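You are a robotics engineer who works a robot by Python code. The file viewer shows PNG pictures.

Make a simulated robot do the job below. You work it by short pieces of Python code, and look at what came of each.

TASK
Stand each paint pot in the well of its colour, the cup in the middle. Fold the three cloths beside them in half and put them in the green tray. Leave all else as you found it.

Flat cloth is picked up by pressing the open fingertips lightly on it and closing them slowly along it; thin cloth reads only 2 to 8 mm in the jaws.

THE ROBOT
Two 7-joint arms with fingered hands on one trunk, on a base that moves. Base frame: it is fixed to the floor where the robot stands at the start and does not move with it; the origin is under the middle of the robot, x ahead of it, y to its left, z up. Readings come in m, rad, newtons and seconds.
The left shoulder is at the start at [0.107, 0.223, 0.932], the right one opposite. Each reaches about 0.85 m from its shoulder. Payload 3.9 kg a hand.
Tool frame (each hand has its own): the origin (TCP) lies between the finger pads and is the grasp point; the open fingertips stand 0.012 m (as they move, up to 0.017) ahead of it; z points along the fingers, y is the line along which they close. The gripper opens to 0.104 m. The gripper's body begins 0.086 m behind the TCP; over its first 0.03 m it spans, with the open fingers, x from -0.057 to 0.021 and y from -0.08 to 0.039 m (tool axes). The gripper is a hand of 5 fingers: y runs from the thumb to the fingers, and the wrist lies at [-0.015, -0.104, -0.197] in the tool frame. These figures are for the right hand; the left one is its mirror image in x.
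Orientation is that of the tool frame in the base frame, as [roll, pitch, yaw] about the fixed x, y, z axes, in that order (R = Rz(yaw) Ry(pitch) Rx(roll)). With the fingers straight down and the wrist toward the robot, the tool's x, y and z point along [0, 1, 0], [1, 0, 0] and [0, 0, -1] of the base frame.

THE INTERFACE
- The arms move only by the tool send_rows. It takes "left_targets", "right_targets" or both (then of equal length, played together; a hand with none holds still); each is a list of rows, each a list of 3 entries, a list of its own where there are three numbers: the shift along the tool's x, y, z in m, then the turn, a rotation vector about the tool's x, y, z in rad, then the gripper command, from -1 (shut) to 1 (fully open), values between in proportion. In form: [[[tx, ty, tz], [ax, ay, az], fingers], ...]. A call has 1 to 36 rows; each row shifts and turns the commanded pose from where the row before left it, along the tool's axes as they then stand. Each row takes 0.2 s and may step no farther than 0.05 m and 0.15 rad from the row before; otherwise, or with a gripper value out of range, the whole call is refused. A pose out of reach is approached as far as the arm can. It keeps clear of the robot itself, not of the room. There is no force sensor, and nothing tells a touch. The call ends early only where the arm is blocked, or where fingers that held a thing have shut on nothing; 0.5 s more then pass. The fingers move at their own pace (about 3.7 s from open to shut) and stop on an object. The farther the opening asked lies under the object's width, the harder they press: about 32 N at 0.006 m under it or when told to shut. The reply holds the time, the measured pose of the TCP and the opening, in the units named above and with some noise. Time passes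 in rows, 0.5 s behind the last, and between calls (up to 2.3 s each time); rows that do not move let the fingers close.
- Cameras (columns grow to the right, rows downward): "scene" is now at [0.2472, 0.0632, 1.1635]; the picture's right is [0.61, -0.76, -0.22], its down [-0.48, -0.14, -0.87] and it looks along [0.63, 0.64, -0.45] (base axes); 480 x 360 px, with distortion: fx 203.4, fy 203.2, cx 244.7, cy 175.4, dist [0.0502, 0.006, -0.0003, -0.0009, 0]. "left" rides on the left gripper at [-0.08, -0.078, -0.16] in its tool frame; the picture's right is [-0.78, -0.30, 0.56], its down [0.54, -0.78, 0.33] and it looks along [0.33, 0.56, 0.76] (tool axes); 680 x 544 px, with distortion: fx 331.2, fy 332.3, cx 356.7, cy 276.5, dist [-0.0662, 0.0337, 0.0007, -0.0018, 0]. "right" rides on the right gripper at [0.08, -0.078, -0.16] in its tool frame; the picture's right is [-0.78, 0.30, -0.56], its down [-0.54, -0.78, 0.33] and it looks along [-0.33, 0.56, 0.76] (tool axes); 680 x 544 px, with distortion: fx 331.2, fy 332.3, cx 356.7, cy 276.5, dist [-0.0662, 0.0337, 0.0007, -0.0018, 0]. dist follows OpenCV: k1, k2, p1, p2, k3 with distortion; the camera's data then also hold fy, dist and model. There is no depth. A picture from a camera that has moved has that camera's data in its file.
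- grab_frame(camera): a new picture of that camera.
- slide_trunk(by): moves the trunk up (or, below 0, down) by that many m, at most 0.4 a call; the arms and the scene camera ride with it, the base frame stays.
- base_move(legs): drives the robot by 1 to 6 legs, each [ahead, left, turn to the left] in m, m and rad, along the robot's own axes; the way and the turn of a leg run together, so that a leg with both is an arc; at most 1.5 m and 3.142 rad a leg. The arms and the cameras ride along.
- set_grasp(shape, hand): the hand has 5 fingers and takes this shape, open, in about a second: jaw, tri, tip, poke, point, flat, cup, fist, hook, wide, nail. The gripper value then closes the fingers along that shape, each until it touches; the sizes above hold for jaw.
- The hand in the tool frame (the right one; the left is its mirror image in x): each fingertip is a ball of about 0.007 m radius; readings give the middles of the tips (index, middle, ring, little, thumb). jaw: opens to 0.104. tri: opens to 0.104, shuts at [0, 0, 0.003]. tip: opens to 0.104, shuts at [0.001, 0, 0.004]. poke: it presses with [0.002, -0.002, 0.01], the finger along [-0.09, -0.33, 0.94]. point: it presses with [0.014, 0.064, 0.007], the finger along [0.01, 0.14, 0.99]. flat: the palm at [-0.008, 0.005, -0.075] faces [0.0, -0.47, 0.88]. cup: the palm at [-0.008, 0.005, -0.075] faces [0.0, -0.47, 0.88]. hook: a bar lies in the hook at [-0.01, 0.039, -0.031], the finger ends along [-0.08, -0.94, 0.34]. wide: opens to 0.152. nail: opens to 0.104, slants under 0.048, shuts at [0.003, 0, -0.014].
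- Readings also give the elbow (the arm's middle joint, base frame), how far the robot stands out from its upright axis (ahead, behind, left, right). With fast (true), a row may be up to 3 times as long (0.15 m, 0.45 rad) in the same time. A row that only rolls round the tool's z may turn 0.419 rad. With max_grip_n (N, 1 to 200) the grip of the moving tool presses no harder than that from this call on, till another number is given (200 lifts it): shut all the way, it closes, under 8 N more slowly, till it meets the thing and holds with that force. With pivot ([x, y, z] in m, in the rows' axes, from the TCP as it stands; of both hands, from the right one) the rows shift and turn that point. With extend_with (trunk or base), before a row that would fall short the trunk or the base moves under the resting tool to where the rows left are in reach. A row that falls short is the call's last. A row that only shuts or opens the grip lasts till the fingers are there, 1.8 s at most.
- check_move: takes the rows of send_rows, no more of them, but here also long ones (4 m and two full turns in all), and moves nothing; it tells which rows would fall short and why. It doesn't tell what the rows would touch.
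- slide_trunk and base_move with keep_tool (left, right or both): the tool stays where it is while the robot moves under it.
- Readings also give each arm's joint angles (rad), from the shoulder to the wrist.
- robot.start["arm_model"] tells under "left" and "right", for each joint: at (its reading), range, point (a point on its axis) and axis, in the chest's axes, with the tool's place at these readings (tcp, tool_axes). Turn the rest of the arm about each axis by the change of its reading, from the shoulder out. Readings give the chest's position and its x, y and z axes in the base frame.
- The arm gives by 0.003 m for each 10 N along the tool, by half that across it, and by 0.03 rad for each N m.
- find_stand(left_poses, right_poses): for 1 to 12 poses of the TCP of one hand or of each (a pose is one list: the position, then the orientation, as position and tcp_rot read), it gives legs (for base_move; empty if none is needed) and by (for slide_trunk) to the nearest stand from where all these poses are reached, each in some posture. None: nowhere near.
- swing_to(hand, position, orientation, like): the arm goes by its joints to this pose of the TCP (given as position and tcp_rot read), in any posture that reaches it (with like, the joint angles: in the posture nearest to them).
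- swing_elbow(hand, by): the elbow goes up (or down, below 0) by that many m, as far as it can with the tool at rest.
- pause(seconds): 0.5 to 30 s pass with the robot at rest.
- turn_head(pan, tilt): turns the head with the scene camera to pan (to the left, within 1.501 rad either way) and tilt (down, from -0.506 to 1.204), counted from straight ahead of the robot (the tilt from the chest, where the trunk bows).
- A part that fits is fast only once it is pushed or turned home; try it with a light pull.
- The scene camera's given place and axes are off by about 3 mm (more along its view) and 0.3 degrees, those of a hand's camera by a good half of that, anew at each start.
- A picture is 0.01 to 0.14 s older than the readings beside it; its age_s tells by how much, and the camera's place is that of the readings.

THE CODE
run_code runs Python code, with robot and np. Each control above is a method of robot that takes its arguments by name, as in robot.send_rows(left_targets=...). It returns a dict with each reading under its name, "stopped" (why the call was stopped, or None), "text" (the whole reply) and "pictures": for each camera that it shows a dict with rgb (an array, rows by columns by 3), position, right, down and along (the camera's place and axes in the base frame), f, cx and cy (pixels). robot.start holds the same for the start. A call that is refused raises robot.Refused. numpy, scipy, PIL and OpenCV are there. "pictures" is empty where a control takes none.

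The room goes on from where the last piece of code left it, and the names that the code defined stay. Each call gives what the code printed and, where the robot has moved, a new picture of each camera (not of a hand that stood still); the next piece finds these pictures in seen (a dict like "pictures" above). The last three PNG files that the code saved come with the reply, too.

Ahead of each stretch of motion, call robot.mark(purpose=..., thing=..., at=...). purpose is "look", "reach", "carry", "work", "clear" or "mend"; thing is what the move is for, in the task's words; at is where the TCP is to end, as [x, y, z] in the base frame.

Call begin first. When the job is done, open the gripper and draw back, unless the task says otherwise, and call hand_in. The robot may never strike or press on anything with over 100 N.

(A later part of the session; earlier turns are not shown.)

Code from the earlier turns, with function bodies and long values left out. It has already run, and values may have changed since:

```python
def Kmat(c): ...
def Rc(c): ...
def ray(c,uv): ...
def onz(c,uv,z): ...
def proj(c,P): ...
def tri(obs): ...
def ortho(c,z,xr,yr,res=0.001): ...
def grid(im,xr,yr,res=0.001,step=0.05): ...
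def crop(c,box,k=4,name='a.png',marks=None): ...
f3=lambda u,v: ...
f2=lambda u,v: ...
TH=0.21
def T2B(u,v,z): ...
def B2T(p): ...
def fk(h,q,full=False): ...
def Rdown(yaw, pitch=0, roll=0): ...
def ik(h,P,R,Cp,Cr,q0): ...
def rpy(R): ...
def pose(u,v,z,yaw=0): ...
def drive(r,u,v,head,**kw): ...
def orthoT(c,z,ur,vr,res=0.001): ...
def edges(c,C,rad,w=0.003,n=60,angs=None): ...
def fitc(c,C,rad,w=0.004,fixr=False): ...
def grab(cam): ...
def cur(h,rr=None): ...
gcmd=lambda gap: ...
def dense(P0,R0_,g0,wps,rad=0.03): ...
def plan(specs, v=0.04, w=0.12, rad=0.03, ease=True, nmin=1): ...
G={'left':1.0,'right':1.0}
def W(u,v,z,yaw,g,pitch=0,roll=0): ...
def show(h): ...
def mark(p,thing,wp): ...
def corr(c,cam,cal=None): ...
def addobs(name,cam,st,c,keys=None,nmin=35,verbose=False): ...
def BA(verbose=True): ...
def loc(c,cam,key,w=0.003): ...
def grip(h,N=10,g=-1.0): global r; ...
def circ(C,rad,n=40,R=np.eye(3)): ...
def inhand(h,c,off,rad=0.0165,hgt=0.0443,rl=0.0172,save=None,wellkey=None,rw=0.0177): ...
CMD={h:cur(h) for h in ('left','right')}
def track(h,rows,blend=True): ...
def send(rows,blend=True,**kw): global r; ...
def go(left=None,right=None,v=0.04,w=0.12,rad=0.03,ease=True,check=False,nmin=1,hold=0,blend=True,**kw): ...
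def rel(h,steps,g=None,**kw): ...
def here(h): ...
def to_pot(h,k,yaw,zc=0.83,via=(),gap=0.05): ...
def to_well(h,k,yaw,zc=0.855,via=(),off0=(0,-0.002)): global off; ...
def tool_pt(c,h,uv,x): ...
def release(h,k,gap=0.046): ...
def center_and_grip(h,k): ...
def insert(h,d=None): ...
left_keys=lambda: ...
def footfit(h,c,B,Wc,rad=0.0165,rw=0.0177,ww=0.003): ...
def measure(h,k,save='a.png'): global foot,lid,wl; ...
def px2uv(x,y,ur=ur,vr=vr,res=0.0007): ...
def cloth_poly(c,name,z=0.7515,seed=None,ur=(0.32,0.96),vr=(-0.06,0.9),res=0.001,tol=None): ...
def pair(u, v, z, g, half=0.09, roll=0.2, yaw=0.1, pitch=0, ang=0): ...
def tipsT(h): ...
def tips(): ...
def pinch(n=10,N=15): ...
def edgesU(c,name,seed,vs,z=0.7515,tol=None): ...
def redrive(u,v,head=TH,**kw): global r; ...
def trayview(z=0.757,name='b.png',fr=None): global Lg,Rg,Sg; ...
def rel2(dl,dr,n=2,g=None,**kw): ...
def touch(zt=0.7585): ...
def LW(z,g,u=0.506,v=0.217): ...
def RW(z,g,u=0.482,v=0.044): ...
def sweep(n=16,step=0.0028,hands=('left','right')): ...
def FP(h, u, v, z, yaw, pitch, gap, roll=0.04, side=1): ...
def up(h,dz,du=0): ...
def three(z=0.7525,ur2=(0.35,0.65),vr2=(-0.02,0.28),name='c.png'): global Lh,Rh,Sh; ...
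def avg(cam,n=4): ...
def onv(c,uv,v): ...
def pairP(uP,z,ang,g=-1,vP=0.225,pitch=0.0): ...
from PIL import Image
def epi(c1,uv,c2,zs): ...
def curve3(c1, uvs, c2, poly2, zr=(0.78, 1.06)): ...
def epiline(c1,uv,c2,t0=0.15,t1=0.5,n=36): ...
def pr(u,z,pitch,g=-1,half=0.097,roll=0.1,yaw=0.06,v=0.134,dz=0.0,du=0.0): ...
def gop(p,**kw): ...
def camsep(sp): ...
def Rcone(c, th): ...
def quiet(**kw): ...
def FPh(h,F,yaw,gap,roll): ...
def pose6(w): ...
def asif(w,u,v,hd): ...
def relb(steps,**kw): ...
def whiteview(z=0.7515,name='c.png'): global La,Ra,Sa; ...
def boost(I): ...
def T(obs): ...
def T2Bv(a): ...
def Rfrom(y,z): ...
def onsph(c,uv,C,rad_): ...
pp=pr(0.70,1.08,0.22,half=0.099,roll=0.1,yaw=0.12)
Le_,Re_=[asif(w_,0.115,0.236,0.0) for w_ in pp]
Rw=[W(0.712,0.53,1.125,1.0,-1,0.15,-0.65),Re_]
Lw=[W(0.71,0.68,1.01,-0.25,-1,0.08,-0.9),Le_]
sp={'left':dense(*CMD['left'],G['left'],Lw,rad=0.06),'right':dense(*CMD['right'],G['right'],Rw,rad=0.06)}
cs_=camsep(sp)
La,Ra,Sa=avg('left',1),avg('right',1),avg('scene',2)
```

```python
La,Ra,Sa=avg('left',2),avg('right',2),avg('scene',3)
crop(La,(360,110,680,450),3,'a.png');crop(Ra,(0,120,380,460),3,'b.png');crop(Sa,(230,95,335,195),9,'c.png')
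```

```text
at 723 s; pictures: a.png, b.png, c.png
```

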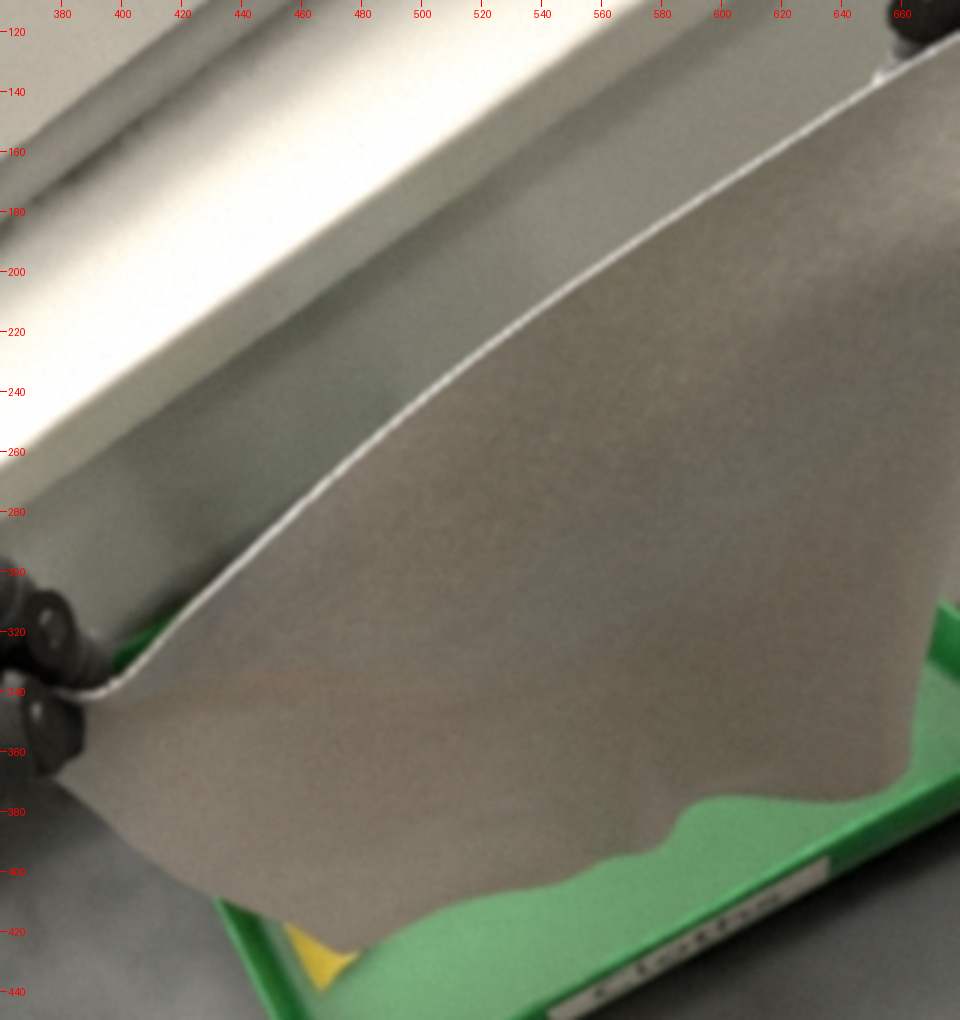

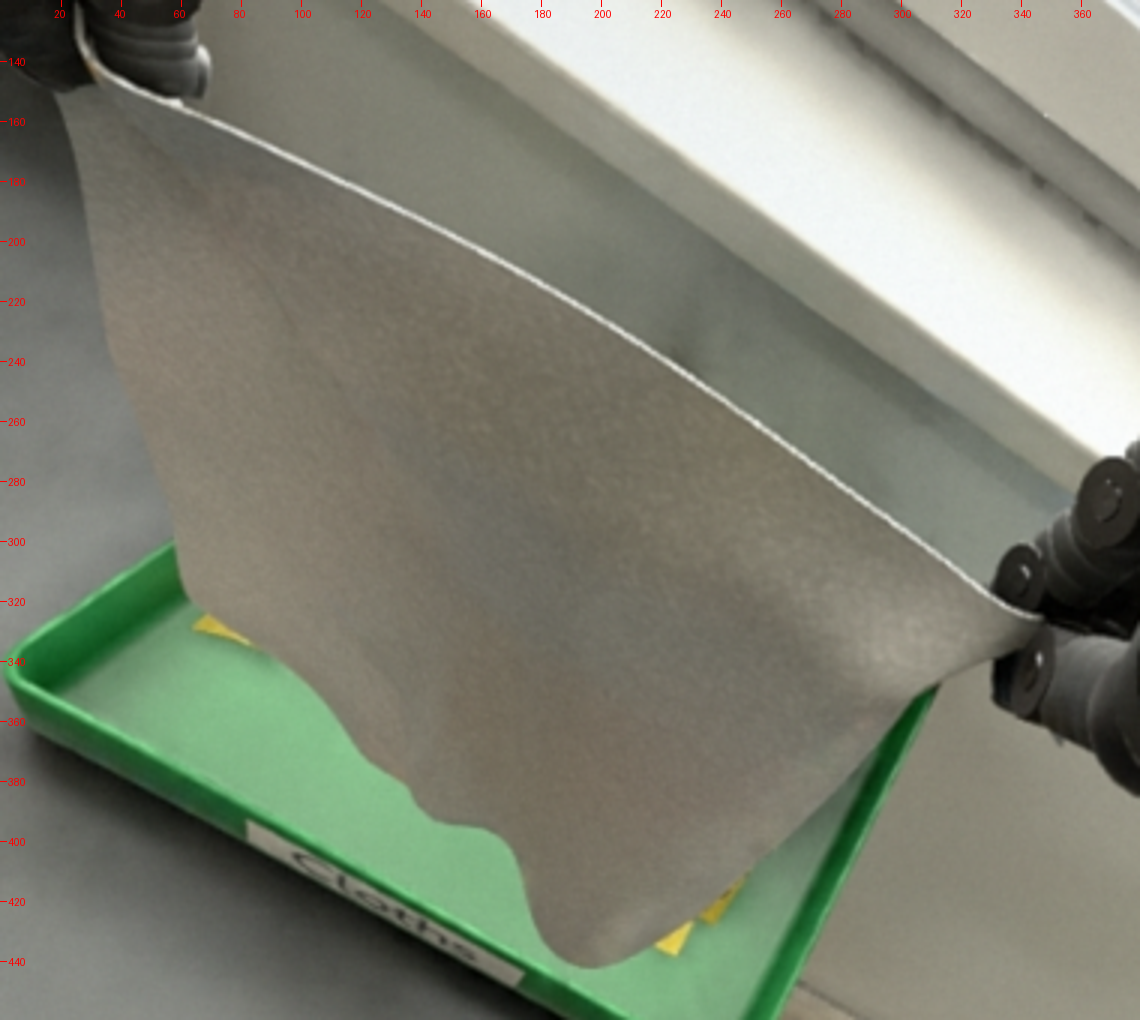

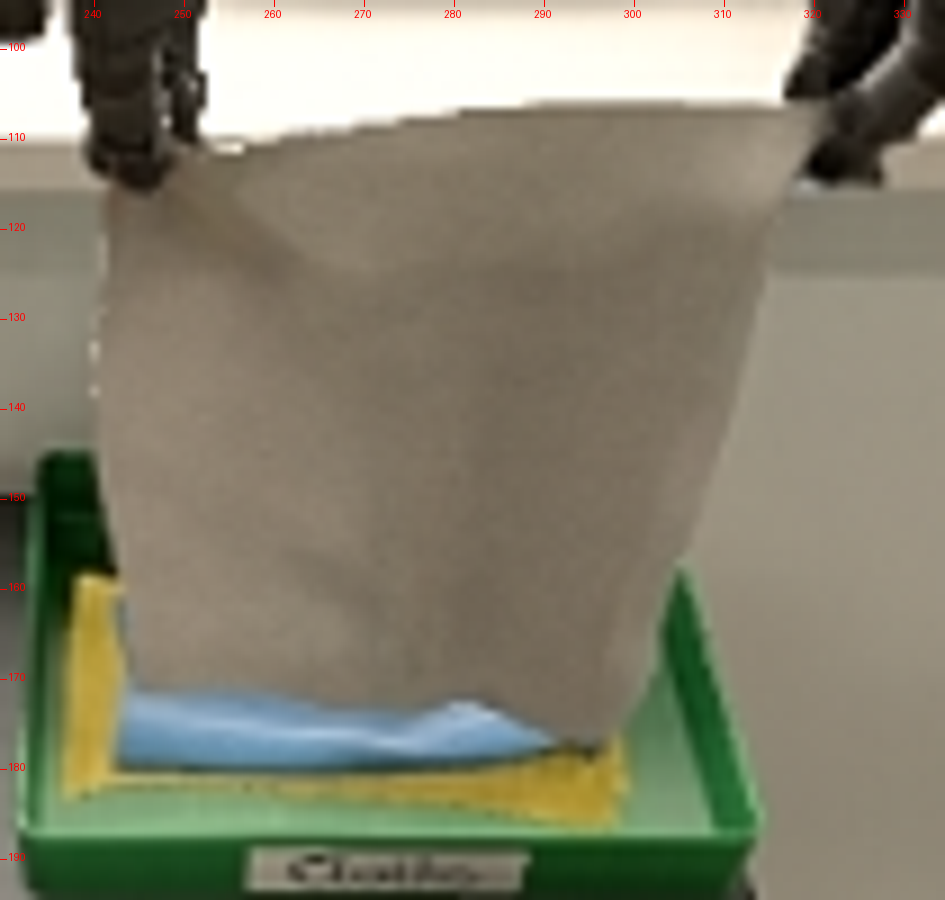

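```python
polyR=[(57,298),(59,312),(64,321),(75,330),(88,337),(102,348),(112,360),(121,372),(133,380),(140,390),(146,393.5),(160,395),(168,400),(173,412),(177,428),(184,438),(194,442),(205,441),(218,434),(232,423),(248,409),(270,390)]
print('hem',np.round(curve3(La,[(455,417),(465,424),(475,427),(490,420),(510,411),(535,406),(560,397),(580,391),(590,378),(600,375),(630,377),(650,375),(661,368),(664,350)],Ra,polyR),4))
polyS=[(243,160),(243.5,171),(250,171),(258,171.5),(266,173),(274,173.5),(281,172.5),(286,174),(292,177),(297,176),(300,172),(303,165),(305,157),(310,142),(315,124)]
print('hem RS',np.round(curve3(Ra,[(177,428),(194,442),(205,441),(218,434),(232,423),(248,409),(270,390),(295,366)],Sa,polyS),4))
polyT=[(32,143),(45,150),(60,155),(100,174),(150,199),(200,227),(250,260),(300,298),(330,319),(345,325)]
print('top',np.round(curve3(La,[(400,337),(440,297),(480,259),(530,220),(580,186),(630,152),(670,127)],Ra,polyT),4))
```

```text
hem [[0.7112 0.2383 0.8891 6.4851]
 [0.7042 0.2344 0.8792 0.0819]
 [0.7022 0.2293 0.8636 0.0212]
 [0.6857 0.2087 0.9108 0.0539]
 [0.6942 0.1907 0.8777 0.018 ]
 [0.6953 0.168  0.8496 0.0591]
 [0.7222 0.132  0.7393 0.0308]
 [0.6794 0.1294 0.8768 0.0111]
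 [0.6949 0.108  0.8399 0.0799]
 [0.6864 0.1039 0.8623 0.0121]
 [0.6734 0.0862 0.8616 0.0698]
 [0.6669 0.0739 0.8636 0.0282]
 [0.6578 0.0774 0.9062 0.0115]
 [0.6757 0.0532 0.8731 0.1078]]
hem RS [[0.6719 0.0842 0.8605 0.0678]
 [0.6681 0.0638 0.8631 0.0565]
 [0.6703 0.0565 0.875  0.0205]
 [0.6767 0.0509 0.8892 0.006 ]
 [0.681  0.0485 0.9195 0.0111]
 [0.6704 0.0521 0.9917 0.0065]
 [0.6804 0.0484 1.0123 0.0087]
 [0.6854 0.0476 1.0468 0.1288]]
top [[ 0.6875  0.2119  1.0828  0.0605]
 [ 0.692   0.183   1.0861  0.1204]
 [ 0.7027  0.1539  1.0802  0.1763]
 [ 1.0219 -0.0416  0.6997  0.0252]
 [ 0.6803  0.1097  1.11    0.0457]
 [ 0.7301  0.0372  1.0499  0.0192]
 [ 0.6988  0.0486  1.0864  0.1129]]
at 723 s; pictures: none, as the robot has not moved
```

```python
def pw(u,z,pitch,g=-1,half=0.106,rl=0.08,rr=-0.08,yl=0.1,yr=0.2,v=0.132,du=0.0,dz=0.0):
    return W(u+du,v+half,z+dz,-yl,g,pitch,-rl),W(u-du,v-half,z-dz,yr,g,pitch,rr)
path=[pw(0.79,1.055,0.42),pw(0.85,1.02,0.55),pw(0.85,0.99,0.55),pw(0.80,0.965,0.45),pw(0.745,0.925,0.35),pw(0.70,0.875,0.3),pw(0.735,0.882,0.2),pw(0.785,0.865,0.12),pw(0.82,0.828,0.06),pw(0.83,0.805,0.04)]
for n in (2,6,10):
    p=path[:n]
    sp={'left':dense(*CMD['left'],G['left'],[w[0] for w in p]),'right':dense(*CMD['right'],G['right'],[w[1] for w in p])}
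    print(camsep(sp)[1],quiet(left=[w[0] for w in p],right=[w[1] for w in p]))
```

```text
[0.098 0.097 0.096 0.096 0.095 0.094 0.096 0.098 0.098 0.099 0.1  ] (True, '6 every row is in reach\nleft \n')
[0.098 0.096 0.096 0.099 0.1   0.1   0.098 0.096 0.094 0.093 0.092] (True, '11 every row is in reach\nleft \n')
[0.098 0.094 0.1   0.1   0.097 0.094 0.092 0.088 0.085 0.082 0.081] (True, '15 every row is in reach\nleft \n')
at 723 s; pictures: scene
```

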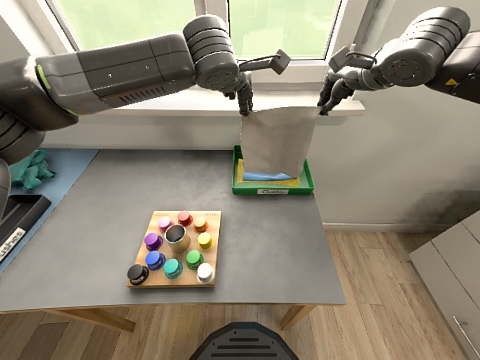

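```python
p=[pw(0.78,1.06,0.42,rr=-0.1,half=0.104),pw(0.848,1.022,0.55,rr=-0.2)]
mark('carry','white cloth',p[-1][1])
gop(p,v=0.014,w=0.06,rad=0.05,hold=2)
La,Ra,Sa=avg('left',1),avg('right',1),avg('scene',2)
crop(Sa,(225,95,335,200),9,'c.png')
```

```text
left t 725.6 uvz [0.8474 0.2359 1.0227] rot [ 0.048 -0.554 -0.141] gap 0.0 q [ 1.65  0.26 -1.58  1.2   0.51 -0.83  1.3 ] elb [0.46 0.52 1.14] stop None
right t 725.6 uvz [0.8476 0.0275 1.022 ] rot [-0.076 -0.578  0.17 ] gap 0.0 q [ 1.73  0.65 -1.72  1.4  -2.61  0.74 -2.05] elb [ 0.41 -0.17  1.16] stop None
at 727 s; pictures: scene, right, left, c.png
```

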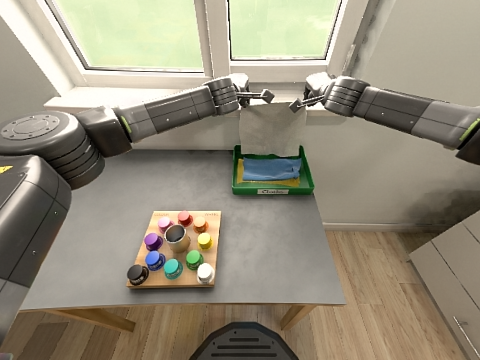

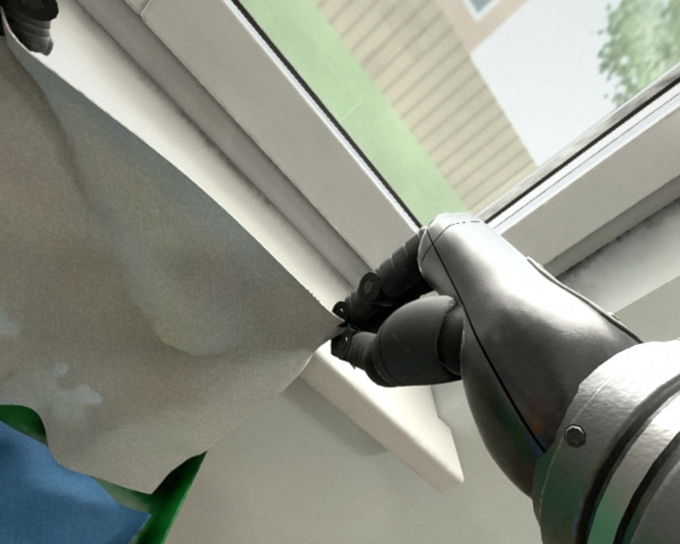

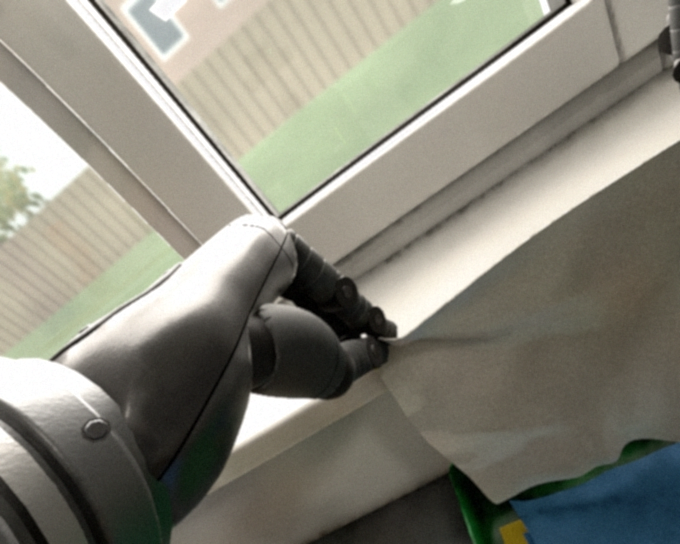

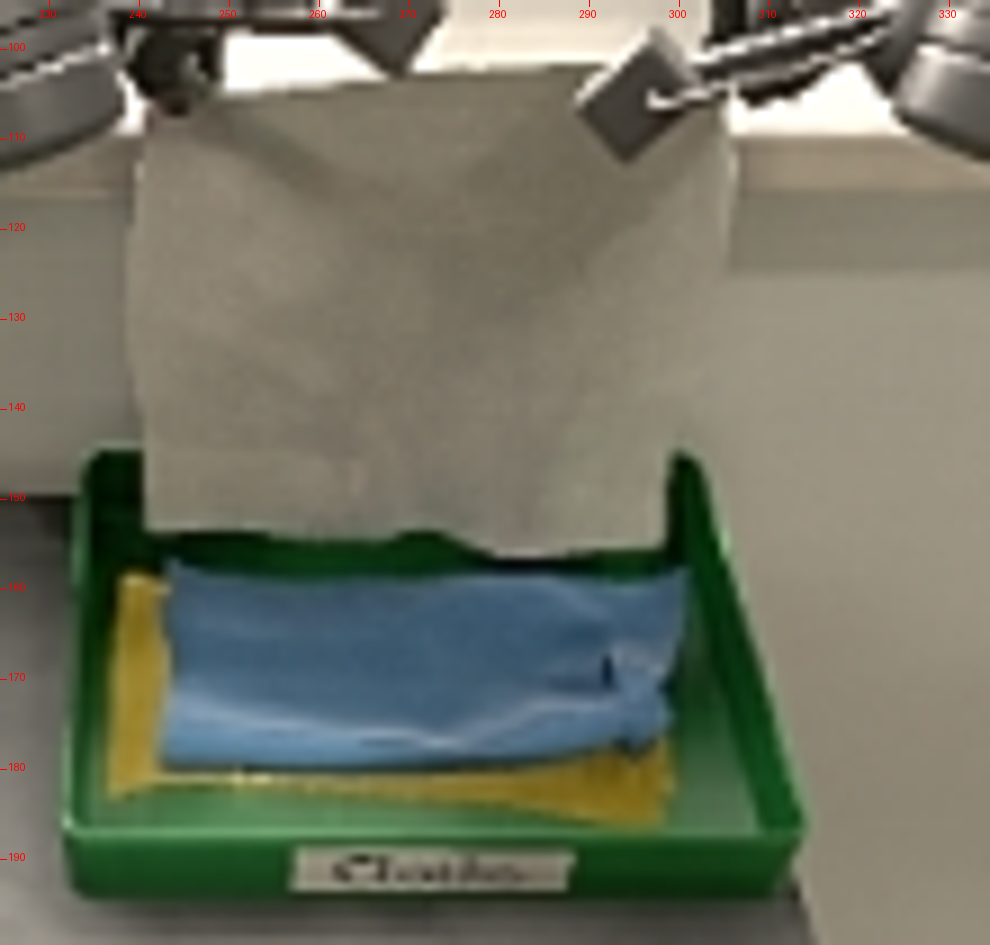

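```python
La,Ra,Sa=avg('left',2),avg('right',2),avg('scene',3)
print(T([(La,(497,504)),(Sa,(240.8,153.5))]),T([(Ra,(151,493)),(Sa,(298.7,155.5))]))
print(B2T(CMD['left'][0]),B2T(CMD['right'][0]))
Image.fromarray(np.hstack([np.array(crop(La,(430,400,680,544),3,None)),np.array(crop(Ra,(0,400,250,544),3,None))])).save('a.png')
# blue surface
print('blue TL',T([(La,(510,503)),(Sa,(243.3,156.7))]),'blue TR',T([(Ra,(150,514)),(Sa,(301,157.7))]))
```

```text
(array([0.8625, 0.2471, 0.7881]), [0.6, 0.1]) (array([0.8552, 0.0092, 0.7846]), [1.3, 0.3])
[0.8477 0.237  1.0223] [0.8478 0.0268 1.022 ]
blue TL (array([0.8702, 0.2381, 0.7639]), [1.0, 0.2]) blue TR (array([0.8428, 0.0013, 0.7837]), [0.7, 0.1])
at 727 s; pictures: a.png
```

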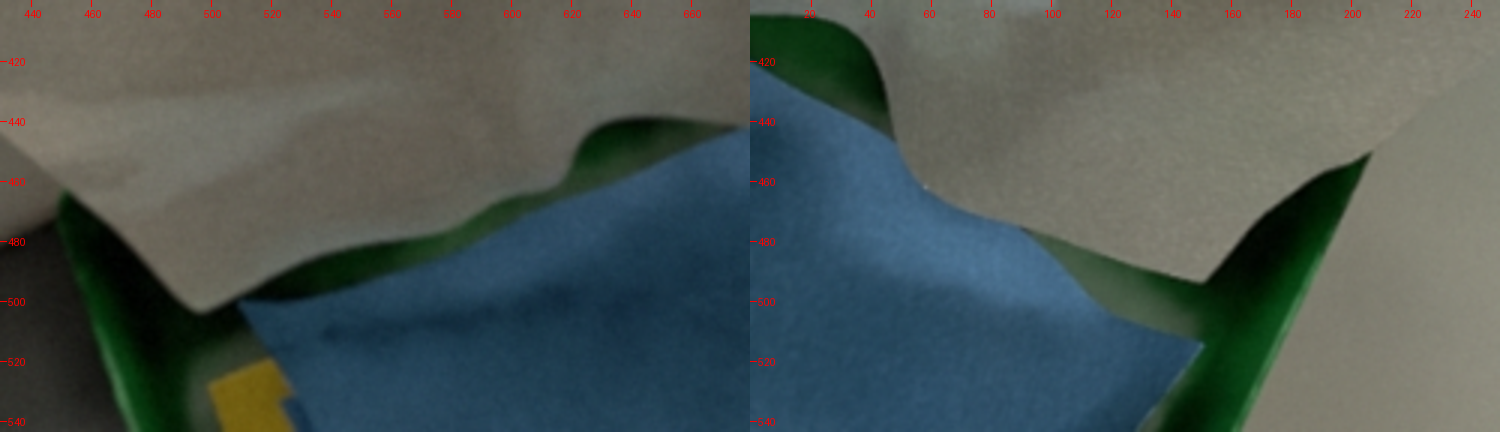

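```python
k_=dict(half=0.103,v=0.136)
p=[pw(0.833,1.027,0.52,rr=-0.2,**k_),pw(0.822,1.008,0.5,rr=-0.2,**k_),pw(0.785,0.985,0.45,rr=-0.2,**k_),pw(0.735,0.94,0.36,rr=-0.18,**k_),pw(0.695,0.89,0.3,rr=-0.15,**k_)]
sp={'left':dense(*CMD['left'],G['left'],[w[0] for w in p]),'right':dense(*CMD['right'],G['right'],[w[1] for w in p])}
cs_=camsep(sp);print(cs_[1]);assert cs_[1].min()>0.06
mark('work','white cloth',p[-1][1])
gop(p,v=0.011,w=0.06,rad=0.02)
La,Ra,Sa=avg('left',1),avg('right',1),avg('scene',2)
crop(Sa,(225,115,335,205),9,'c.png')
```

```text
[0.082 0.079 0.077 0.077 0.076 0.076 0.075 0.075 0.075 0.076 0.077]
left t 732.1 uvz [0.6944 0.2394 0.8893] rot [-0.01  -0.309 -0.108] gap 0.0 q [ 1.5   0.41 -1.68  1.72  0.46 -1.14  1.53] elb [0.45 0.57 1.09] stop None
right t 732.1 uvz [0.6944 0.0328 0.8893] rot [-0.081 -0.33   0.19 ] gap 0.0 q [ 1.59  0.87 -1.81  1.89 -2.68  0.96 -1.87] elb [ 0.37 -0.23  1.12] stop None
at 732 s; pictures: scene, right, left, c.png
```

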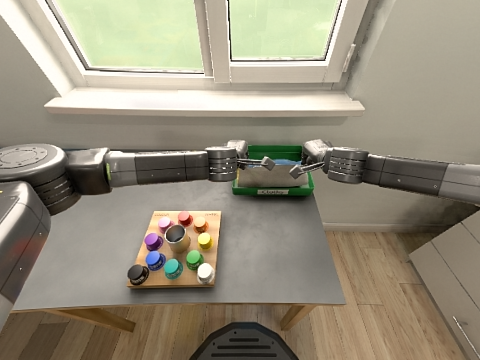

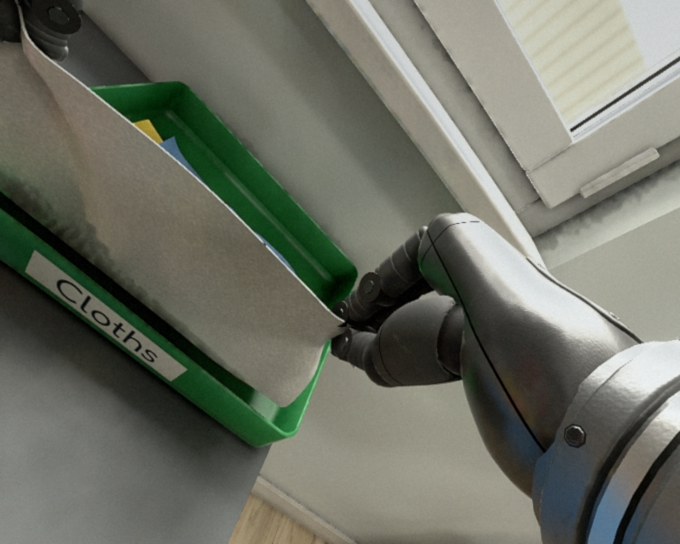

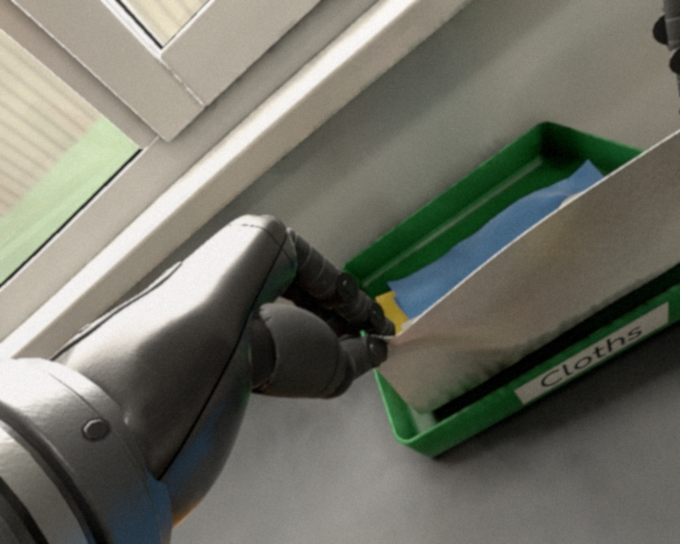

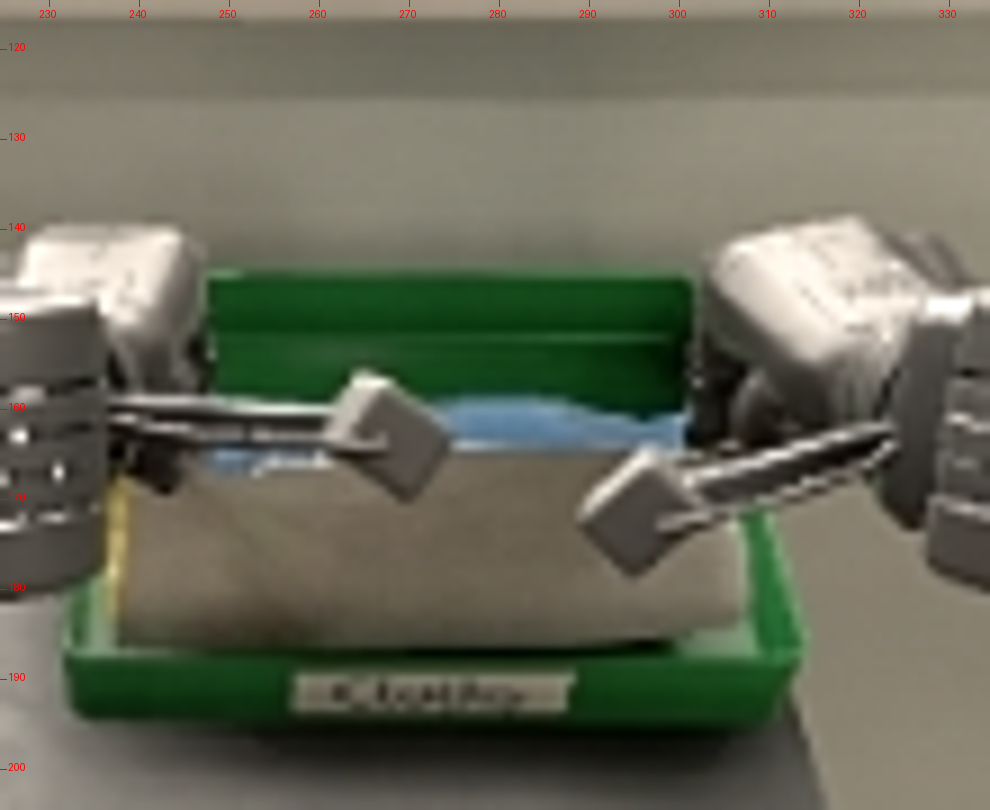

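```python
La,Ra,Sa=avg('left',3),avg('right',3),avg('scene',3)
ur2=(0.66,0.92);vr2=(-0.03,0.29)
Image.fromarray(np.hstack([np.array(grid(orthoT(cx_,0.773,ur2,vr2,0.0006),ur2,vr2,0.0006,0.02)) for cx_ in (La,Ra,Sa)])).save('c.png')
crop(La,(360,140,680,440),4,'a.png')
```

```text
at 732 s; pictures: c.png, a.png
```

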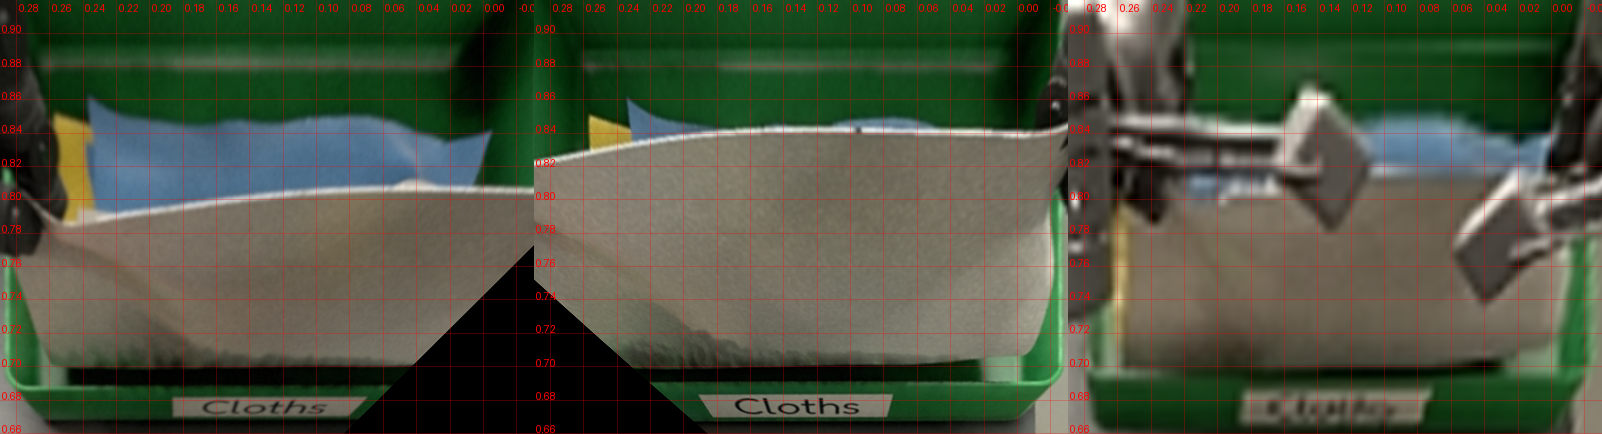

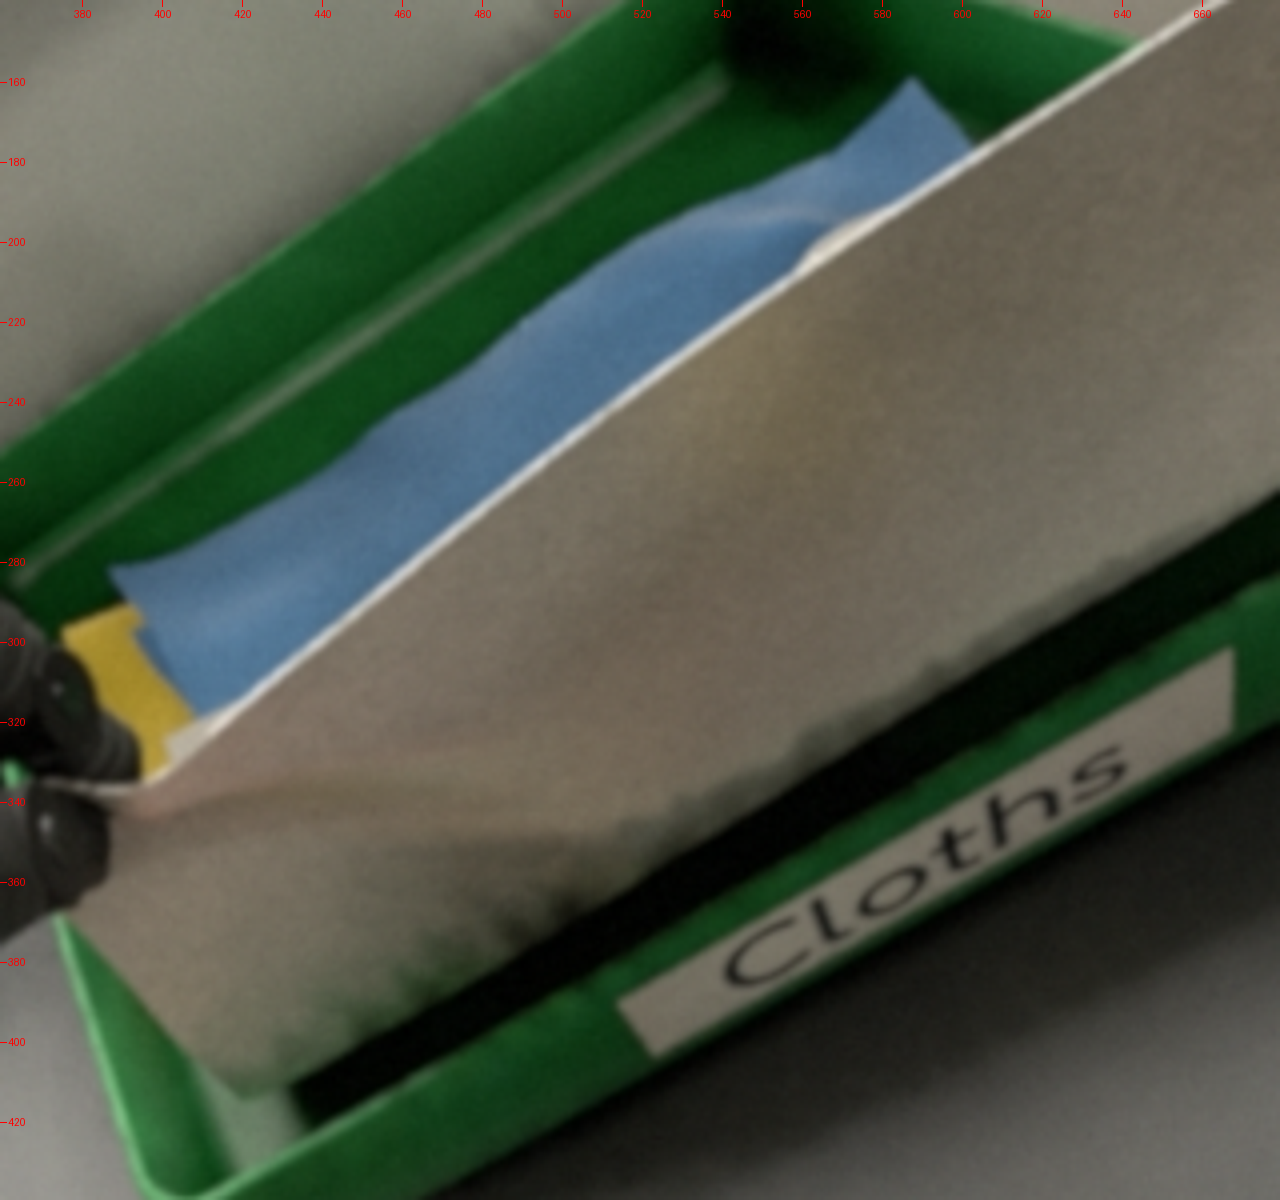

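```python
p=[pw(0.70,0.884,-0.1,rr=0.0,rl=0.06,yl=0.1,yr=0.14,**k_)]
sp={'left':dense(*CMD['left'],G['left'],[w[0] for w in p]),'right':dense(*CMD['right'],G['right'],[w[1] for w in p])}
cs_=camsep(sp);print(cs_[1]);assert cs_[1].min()>0.06
mark('work','white cloth',p[-1][1])
gop(p,v=0.011,w=0.07,rad=0.02)
La,Ra,Sa=avg('left',2),avg('right',2),avg('scene',2)
Image.fromarray(np.hstack([np.array(grid(orthoT(cx_,0.777,ur2,vr2,0.0006),ur2,vr2,0.0006,0.02)) for cx_ in (La,Ra,Sa)])).save('c.png')
```

```text
[0.077 0.076 0.075 0.075 0.074 0.073 0.073 0.073 0.072 0.072 0.072]
left t 734.5 uvz [0.6994 0.2391 0.8835] rot [-0.08   0.083 -0.095] gap 0.0 q [ 1.57  0.3  -1.63  1.4   1.05 -1.17  1.14] elb [0.46 0.53 1.12] stop None
right t 734.5 uvz [0.6994 0.0332 0.8833] rot [-0.017  0.1    0.138] gap 0.0 q [ 1.7   0.74 -1.82  1.57 -1.92  0.97 -2.3 ] elb [ 0.4  -0.2   1.15] stop None
at 735 s; pictures: scene, right, left, c.png
```

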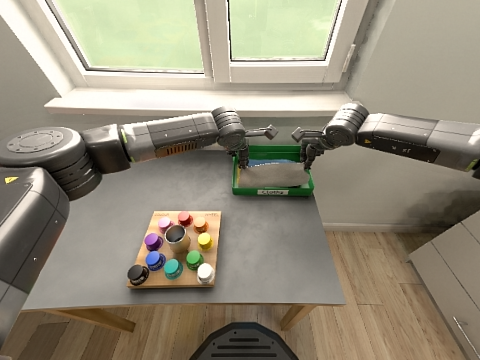

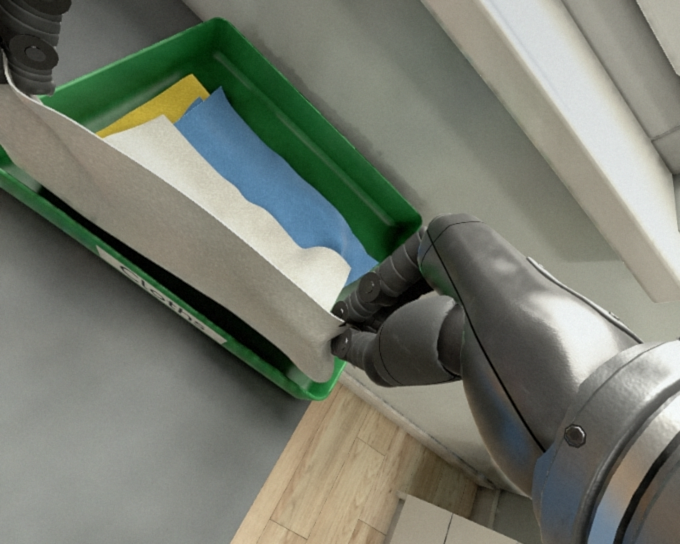

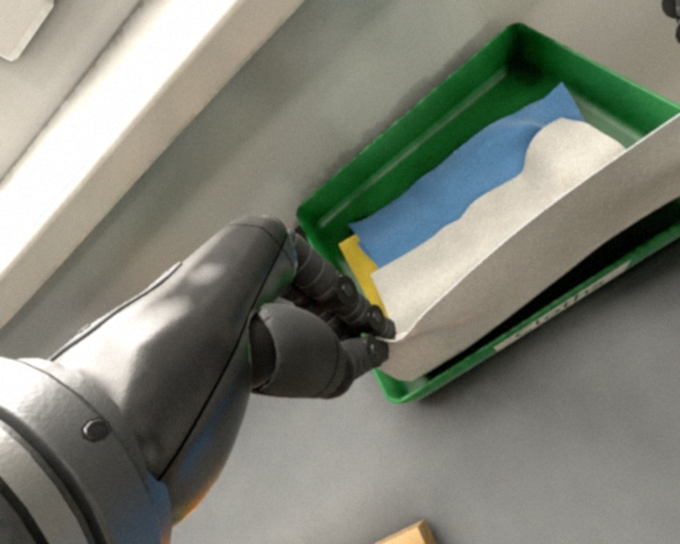

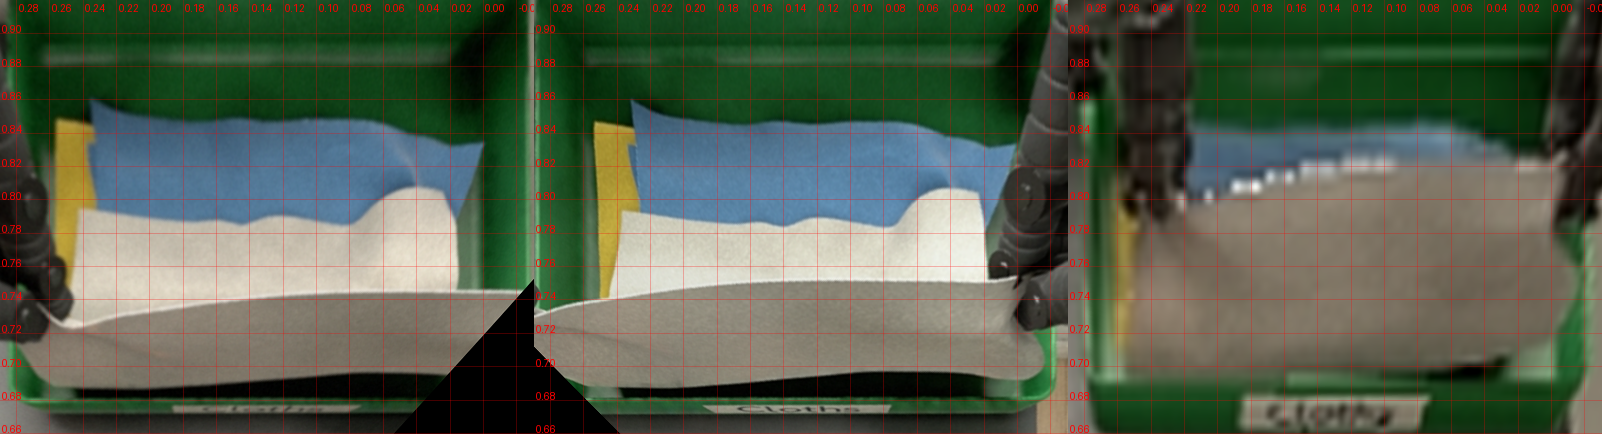

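```python
print(T([(La,(371,275)),(Ra,(164,114))]),T([(La,(586,122)),(Ra,(351,268))]),T([(La,(558,118)),(Ra,(330,247))]))
kk=dict(rr=0.0,rl=0.06,yl=0.1,yr=0.14,half=0.103,v=0.134)
p=[pw(0.738,0.872,-0.05,du=-0.001,**kk),pw(0.768,0.847,0.0,du=-0.003,dz=-0.002,**kk),pw(0.783,0.820,0.03,du=-0.004,dz=-0.004,**kk)]
mark('work','white cloth',p[-1][1])
gop(p,v=0.009,w=0.06,rad=0.02)
La,Ra,Sa=avg('left',2),avg('right',2),avg('scene',3)
Image.fromarray(np.hstack([np.array(grid(orthoT(cx_,0.78,ur2,vr2,0.0006),ur2,vr2,0.0006,0.02)) for cx_ in (La,Ra,Sa)])).save('c.png')
```

```text
(array([0.8068, 0.2473, 0.755 ]), [0.8, 1.0]) (array([0.7681, 0.0391, 0.8225]), [8.9, 7.4]) (array([0.7602, 0.0662, 0.8496]), [1.4, 1.2])
left t 737.8 uvz [0.779  0.2366 0.8165] rot [-0.054 -0.04  -0.098] gap 0.0 q [ 1.45  0.15 -1.66  1.    0.94 -0.89  1.03] elb [0.46 0.49 1.08] stop None
right t 737.8 uvz [0.7868 0.0313 0.824 ] rot [ 0.005 -0.024  0.139] gap 0.0 q [ 1.55  0.56 -1.8   1.17 -1.98  0.72 -2.41] elb [ 0.43 -0.15  1.11] stop None
at 738 s; pictures: scene, right, left, c.png
```

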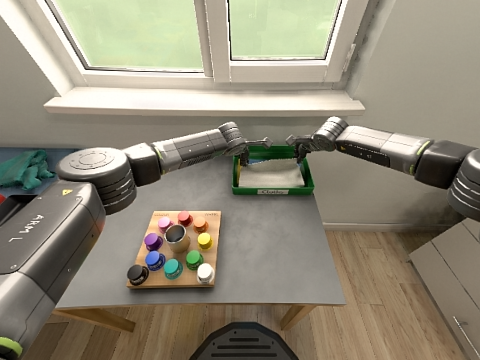

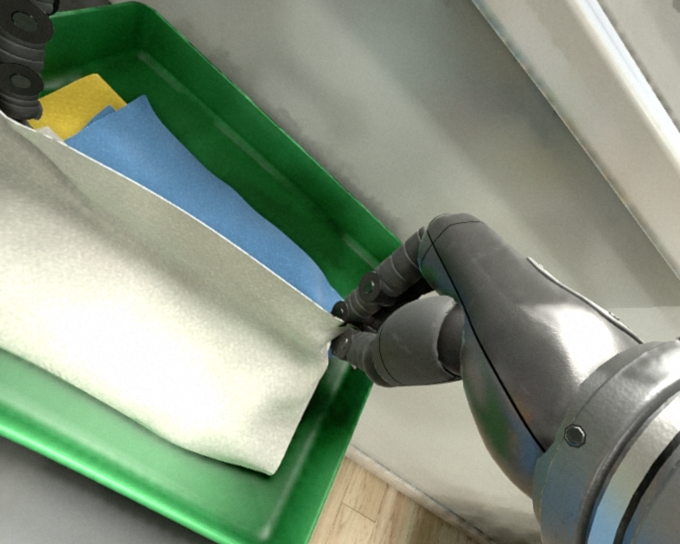

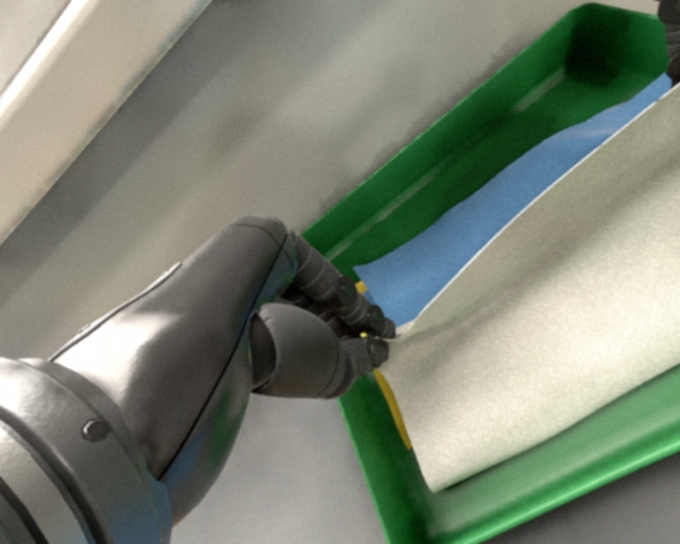

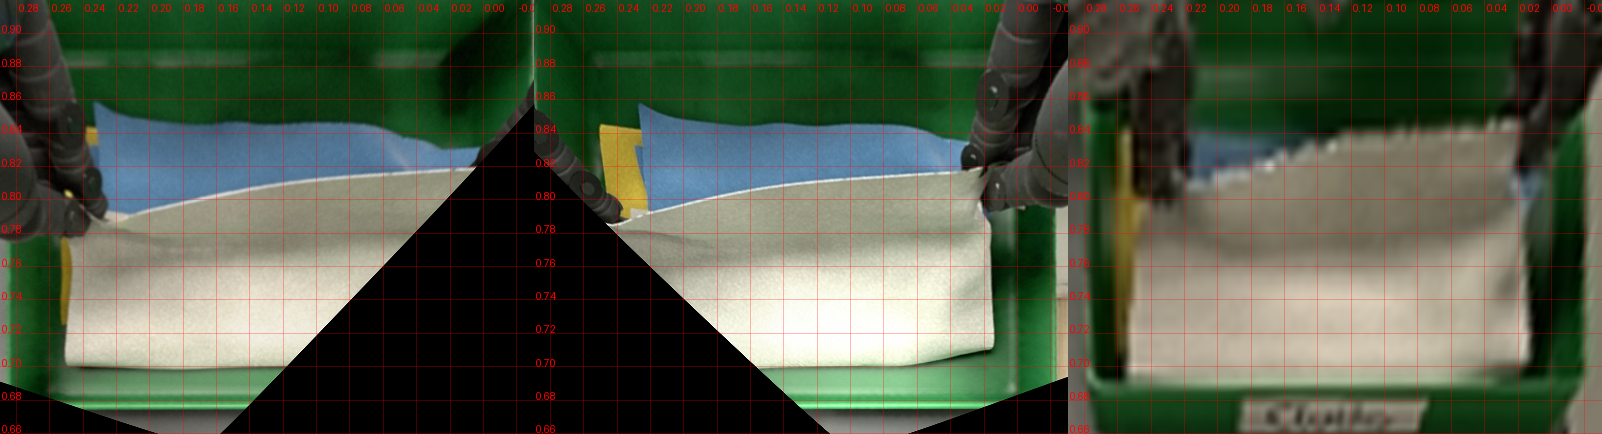

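```python
Lw=[W(0.788,0.236,0.792,-0.1,-1,0.0,-0.06)];Rw=[W(0.793,0.032,0.804,0.14,-1,0.0,0.0)]
mark('work','white cloth',Rw[-1])
go(left=Lw,right=Rw,v=0.008)
La,Ra,Sa=avg('left',2),avg('right',2),avg('scene',3)
Image.fromarray(np.hstack([np.array(grid(orthoT(cx_,0.775,ur2,vr2,0.0006),ur2,vr2,0.0006,0.02)) for cx_ in (La,Ra,Sa)])).save('c.png')
```

```text
left t 739.3 uvz [0.7888 0.2362 0.7922] rot [-0.063 -0.015 -0.098] gap 0.0 q [ 1.41  0.09 -1.65  0.85  0.98 -0.84  0.93] elb [0.46 0.47 1.06] stop None
right t 739.3 uvz [0.7932 0.0324 0.8033] rot [0.002 0.001 0.139] gap 0.0 q [ 1.51  0.52 -1.8   1.07 -1.93  0.7  -2.48] elb [ 0.43 -0.13  1.1 ] stop None
at 739 s; pictures: scene, right, left, c.png
```

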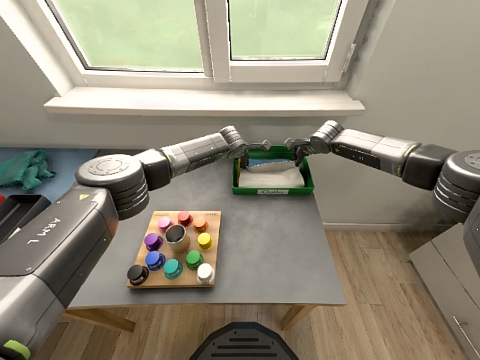

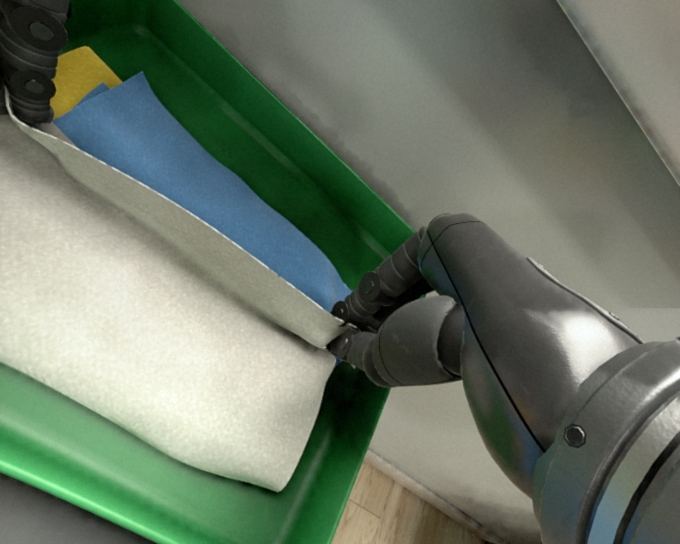

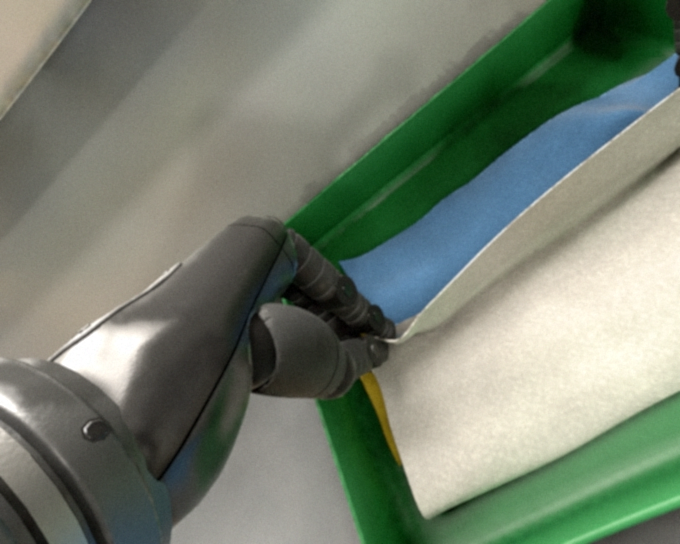

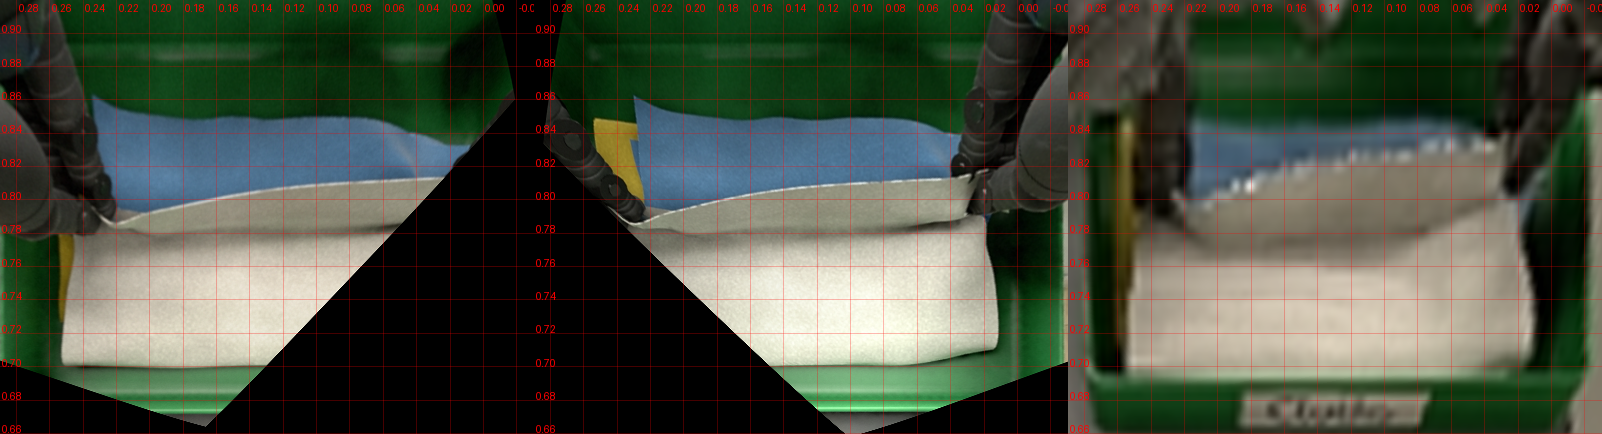

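```python
g30=gcmd(0.03)
robot.mark(purpose='clear',thing='white cloth',at=[float(a) for a in T2B(0.812,0.032,0.86)])
steps=[(0.002,0,0.0),(0.0025,0,0),(0.0025,0,0),(0.0025,0,0),(0.0025,0,0.001),(0.003,0,0.002),(0.004,0,0.004),(0.004,0,0.007),(0.002,0,0.012),(0,0,0.016),(-0.002,0,0.014),(-0.002,0,0.006)]
rows={}
for h in ('left','right'):
    P,R=CMD[h];rows[h+'_targets']=[[[float(a) for a in R.T@T2Bv(np.array(s_))],[0,0,0],g30] for s_ in steps]
send(rows,False)
La,Ra,Sa=avg('left',2),avg('right',2),avg('scene',3)
Image.fromarray(np.hstack([np.array(grid(orthoT(cx_,0.772,ur2,vr2,0.0006),ur2,vr2,0.0006,0.02)) for cx_ in (La,Ra,Sa)])).save('c.png')
```

```text
left t 742.2 uvz [0.8102 0.237  0.8539] rot [-0.061 -0.017 -0.098] gap 0.031 q [ 1.5   0.06 -1.61  0.78  1.09 -0.9   0.81] elb [0.47 0.46 1.09] stop None
right t 742.2 uvz [0.8145 0.0314 0.8658] rot [0.002 0.001 0.139] gap 0.029 q [ 1.59  0.49 -1.74  1.   -1.81  0.79 -2.61] elb [ 0.44 -0.13  1.12] stop None
at 742 s; pictures: scene, right, left, c.png
```

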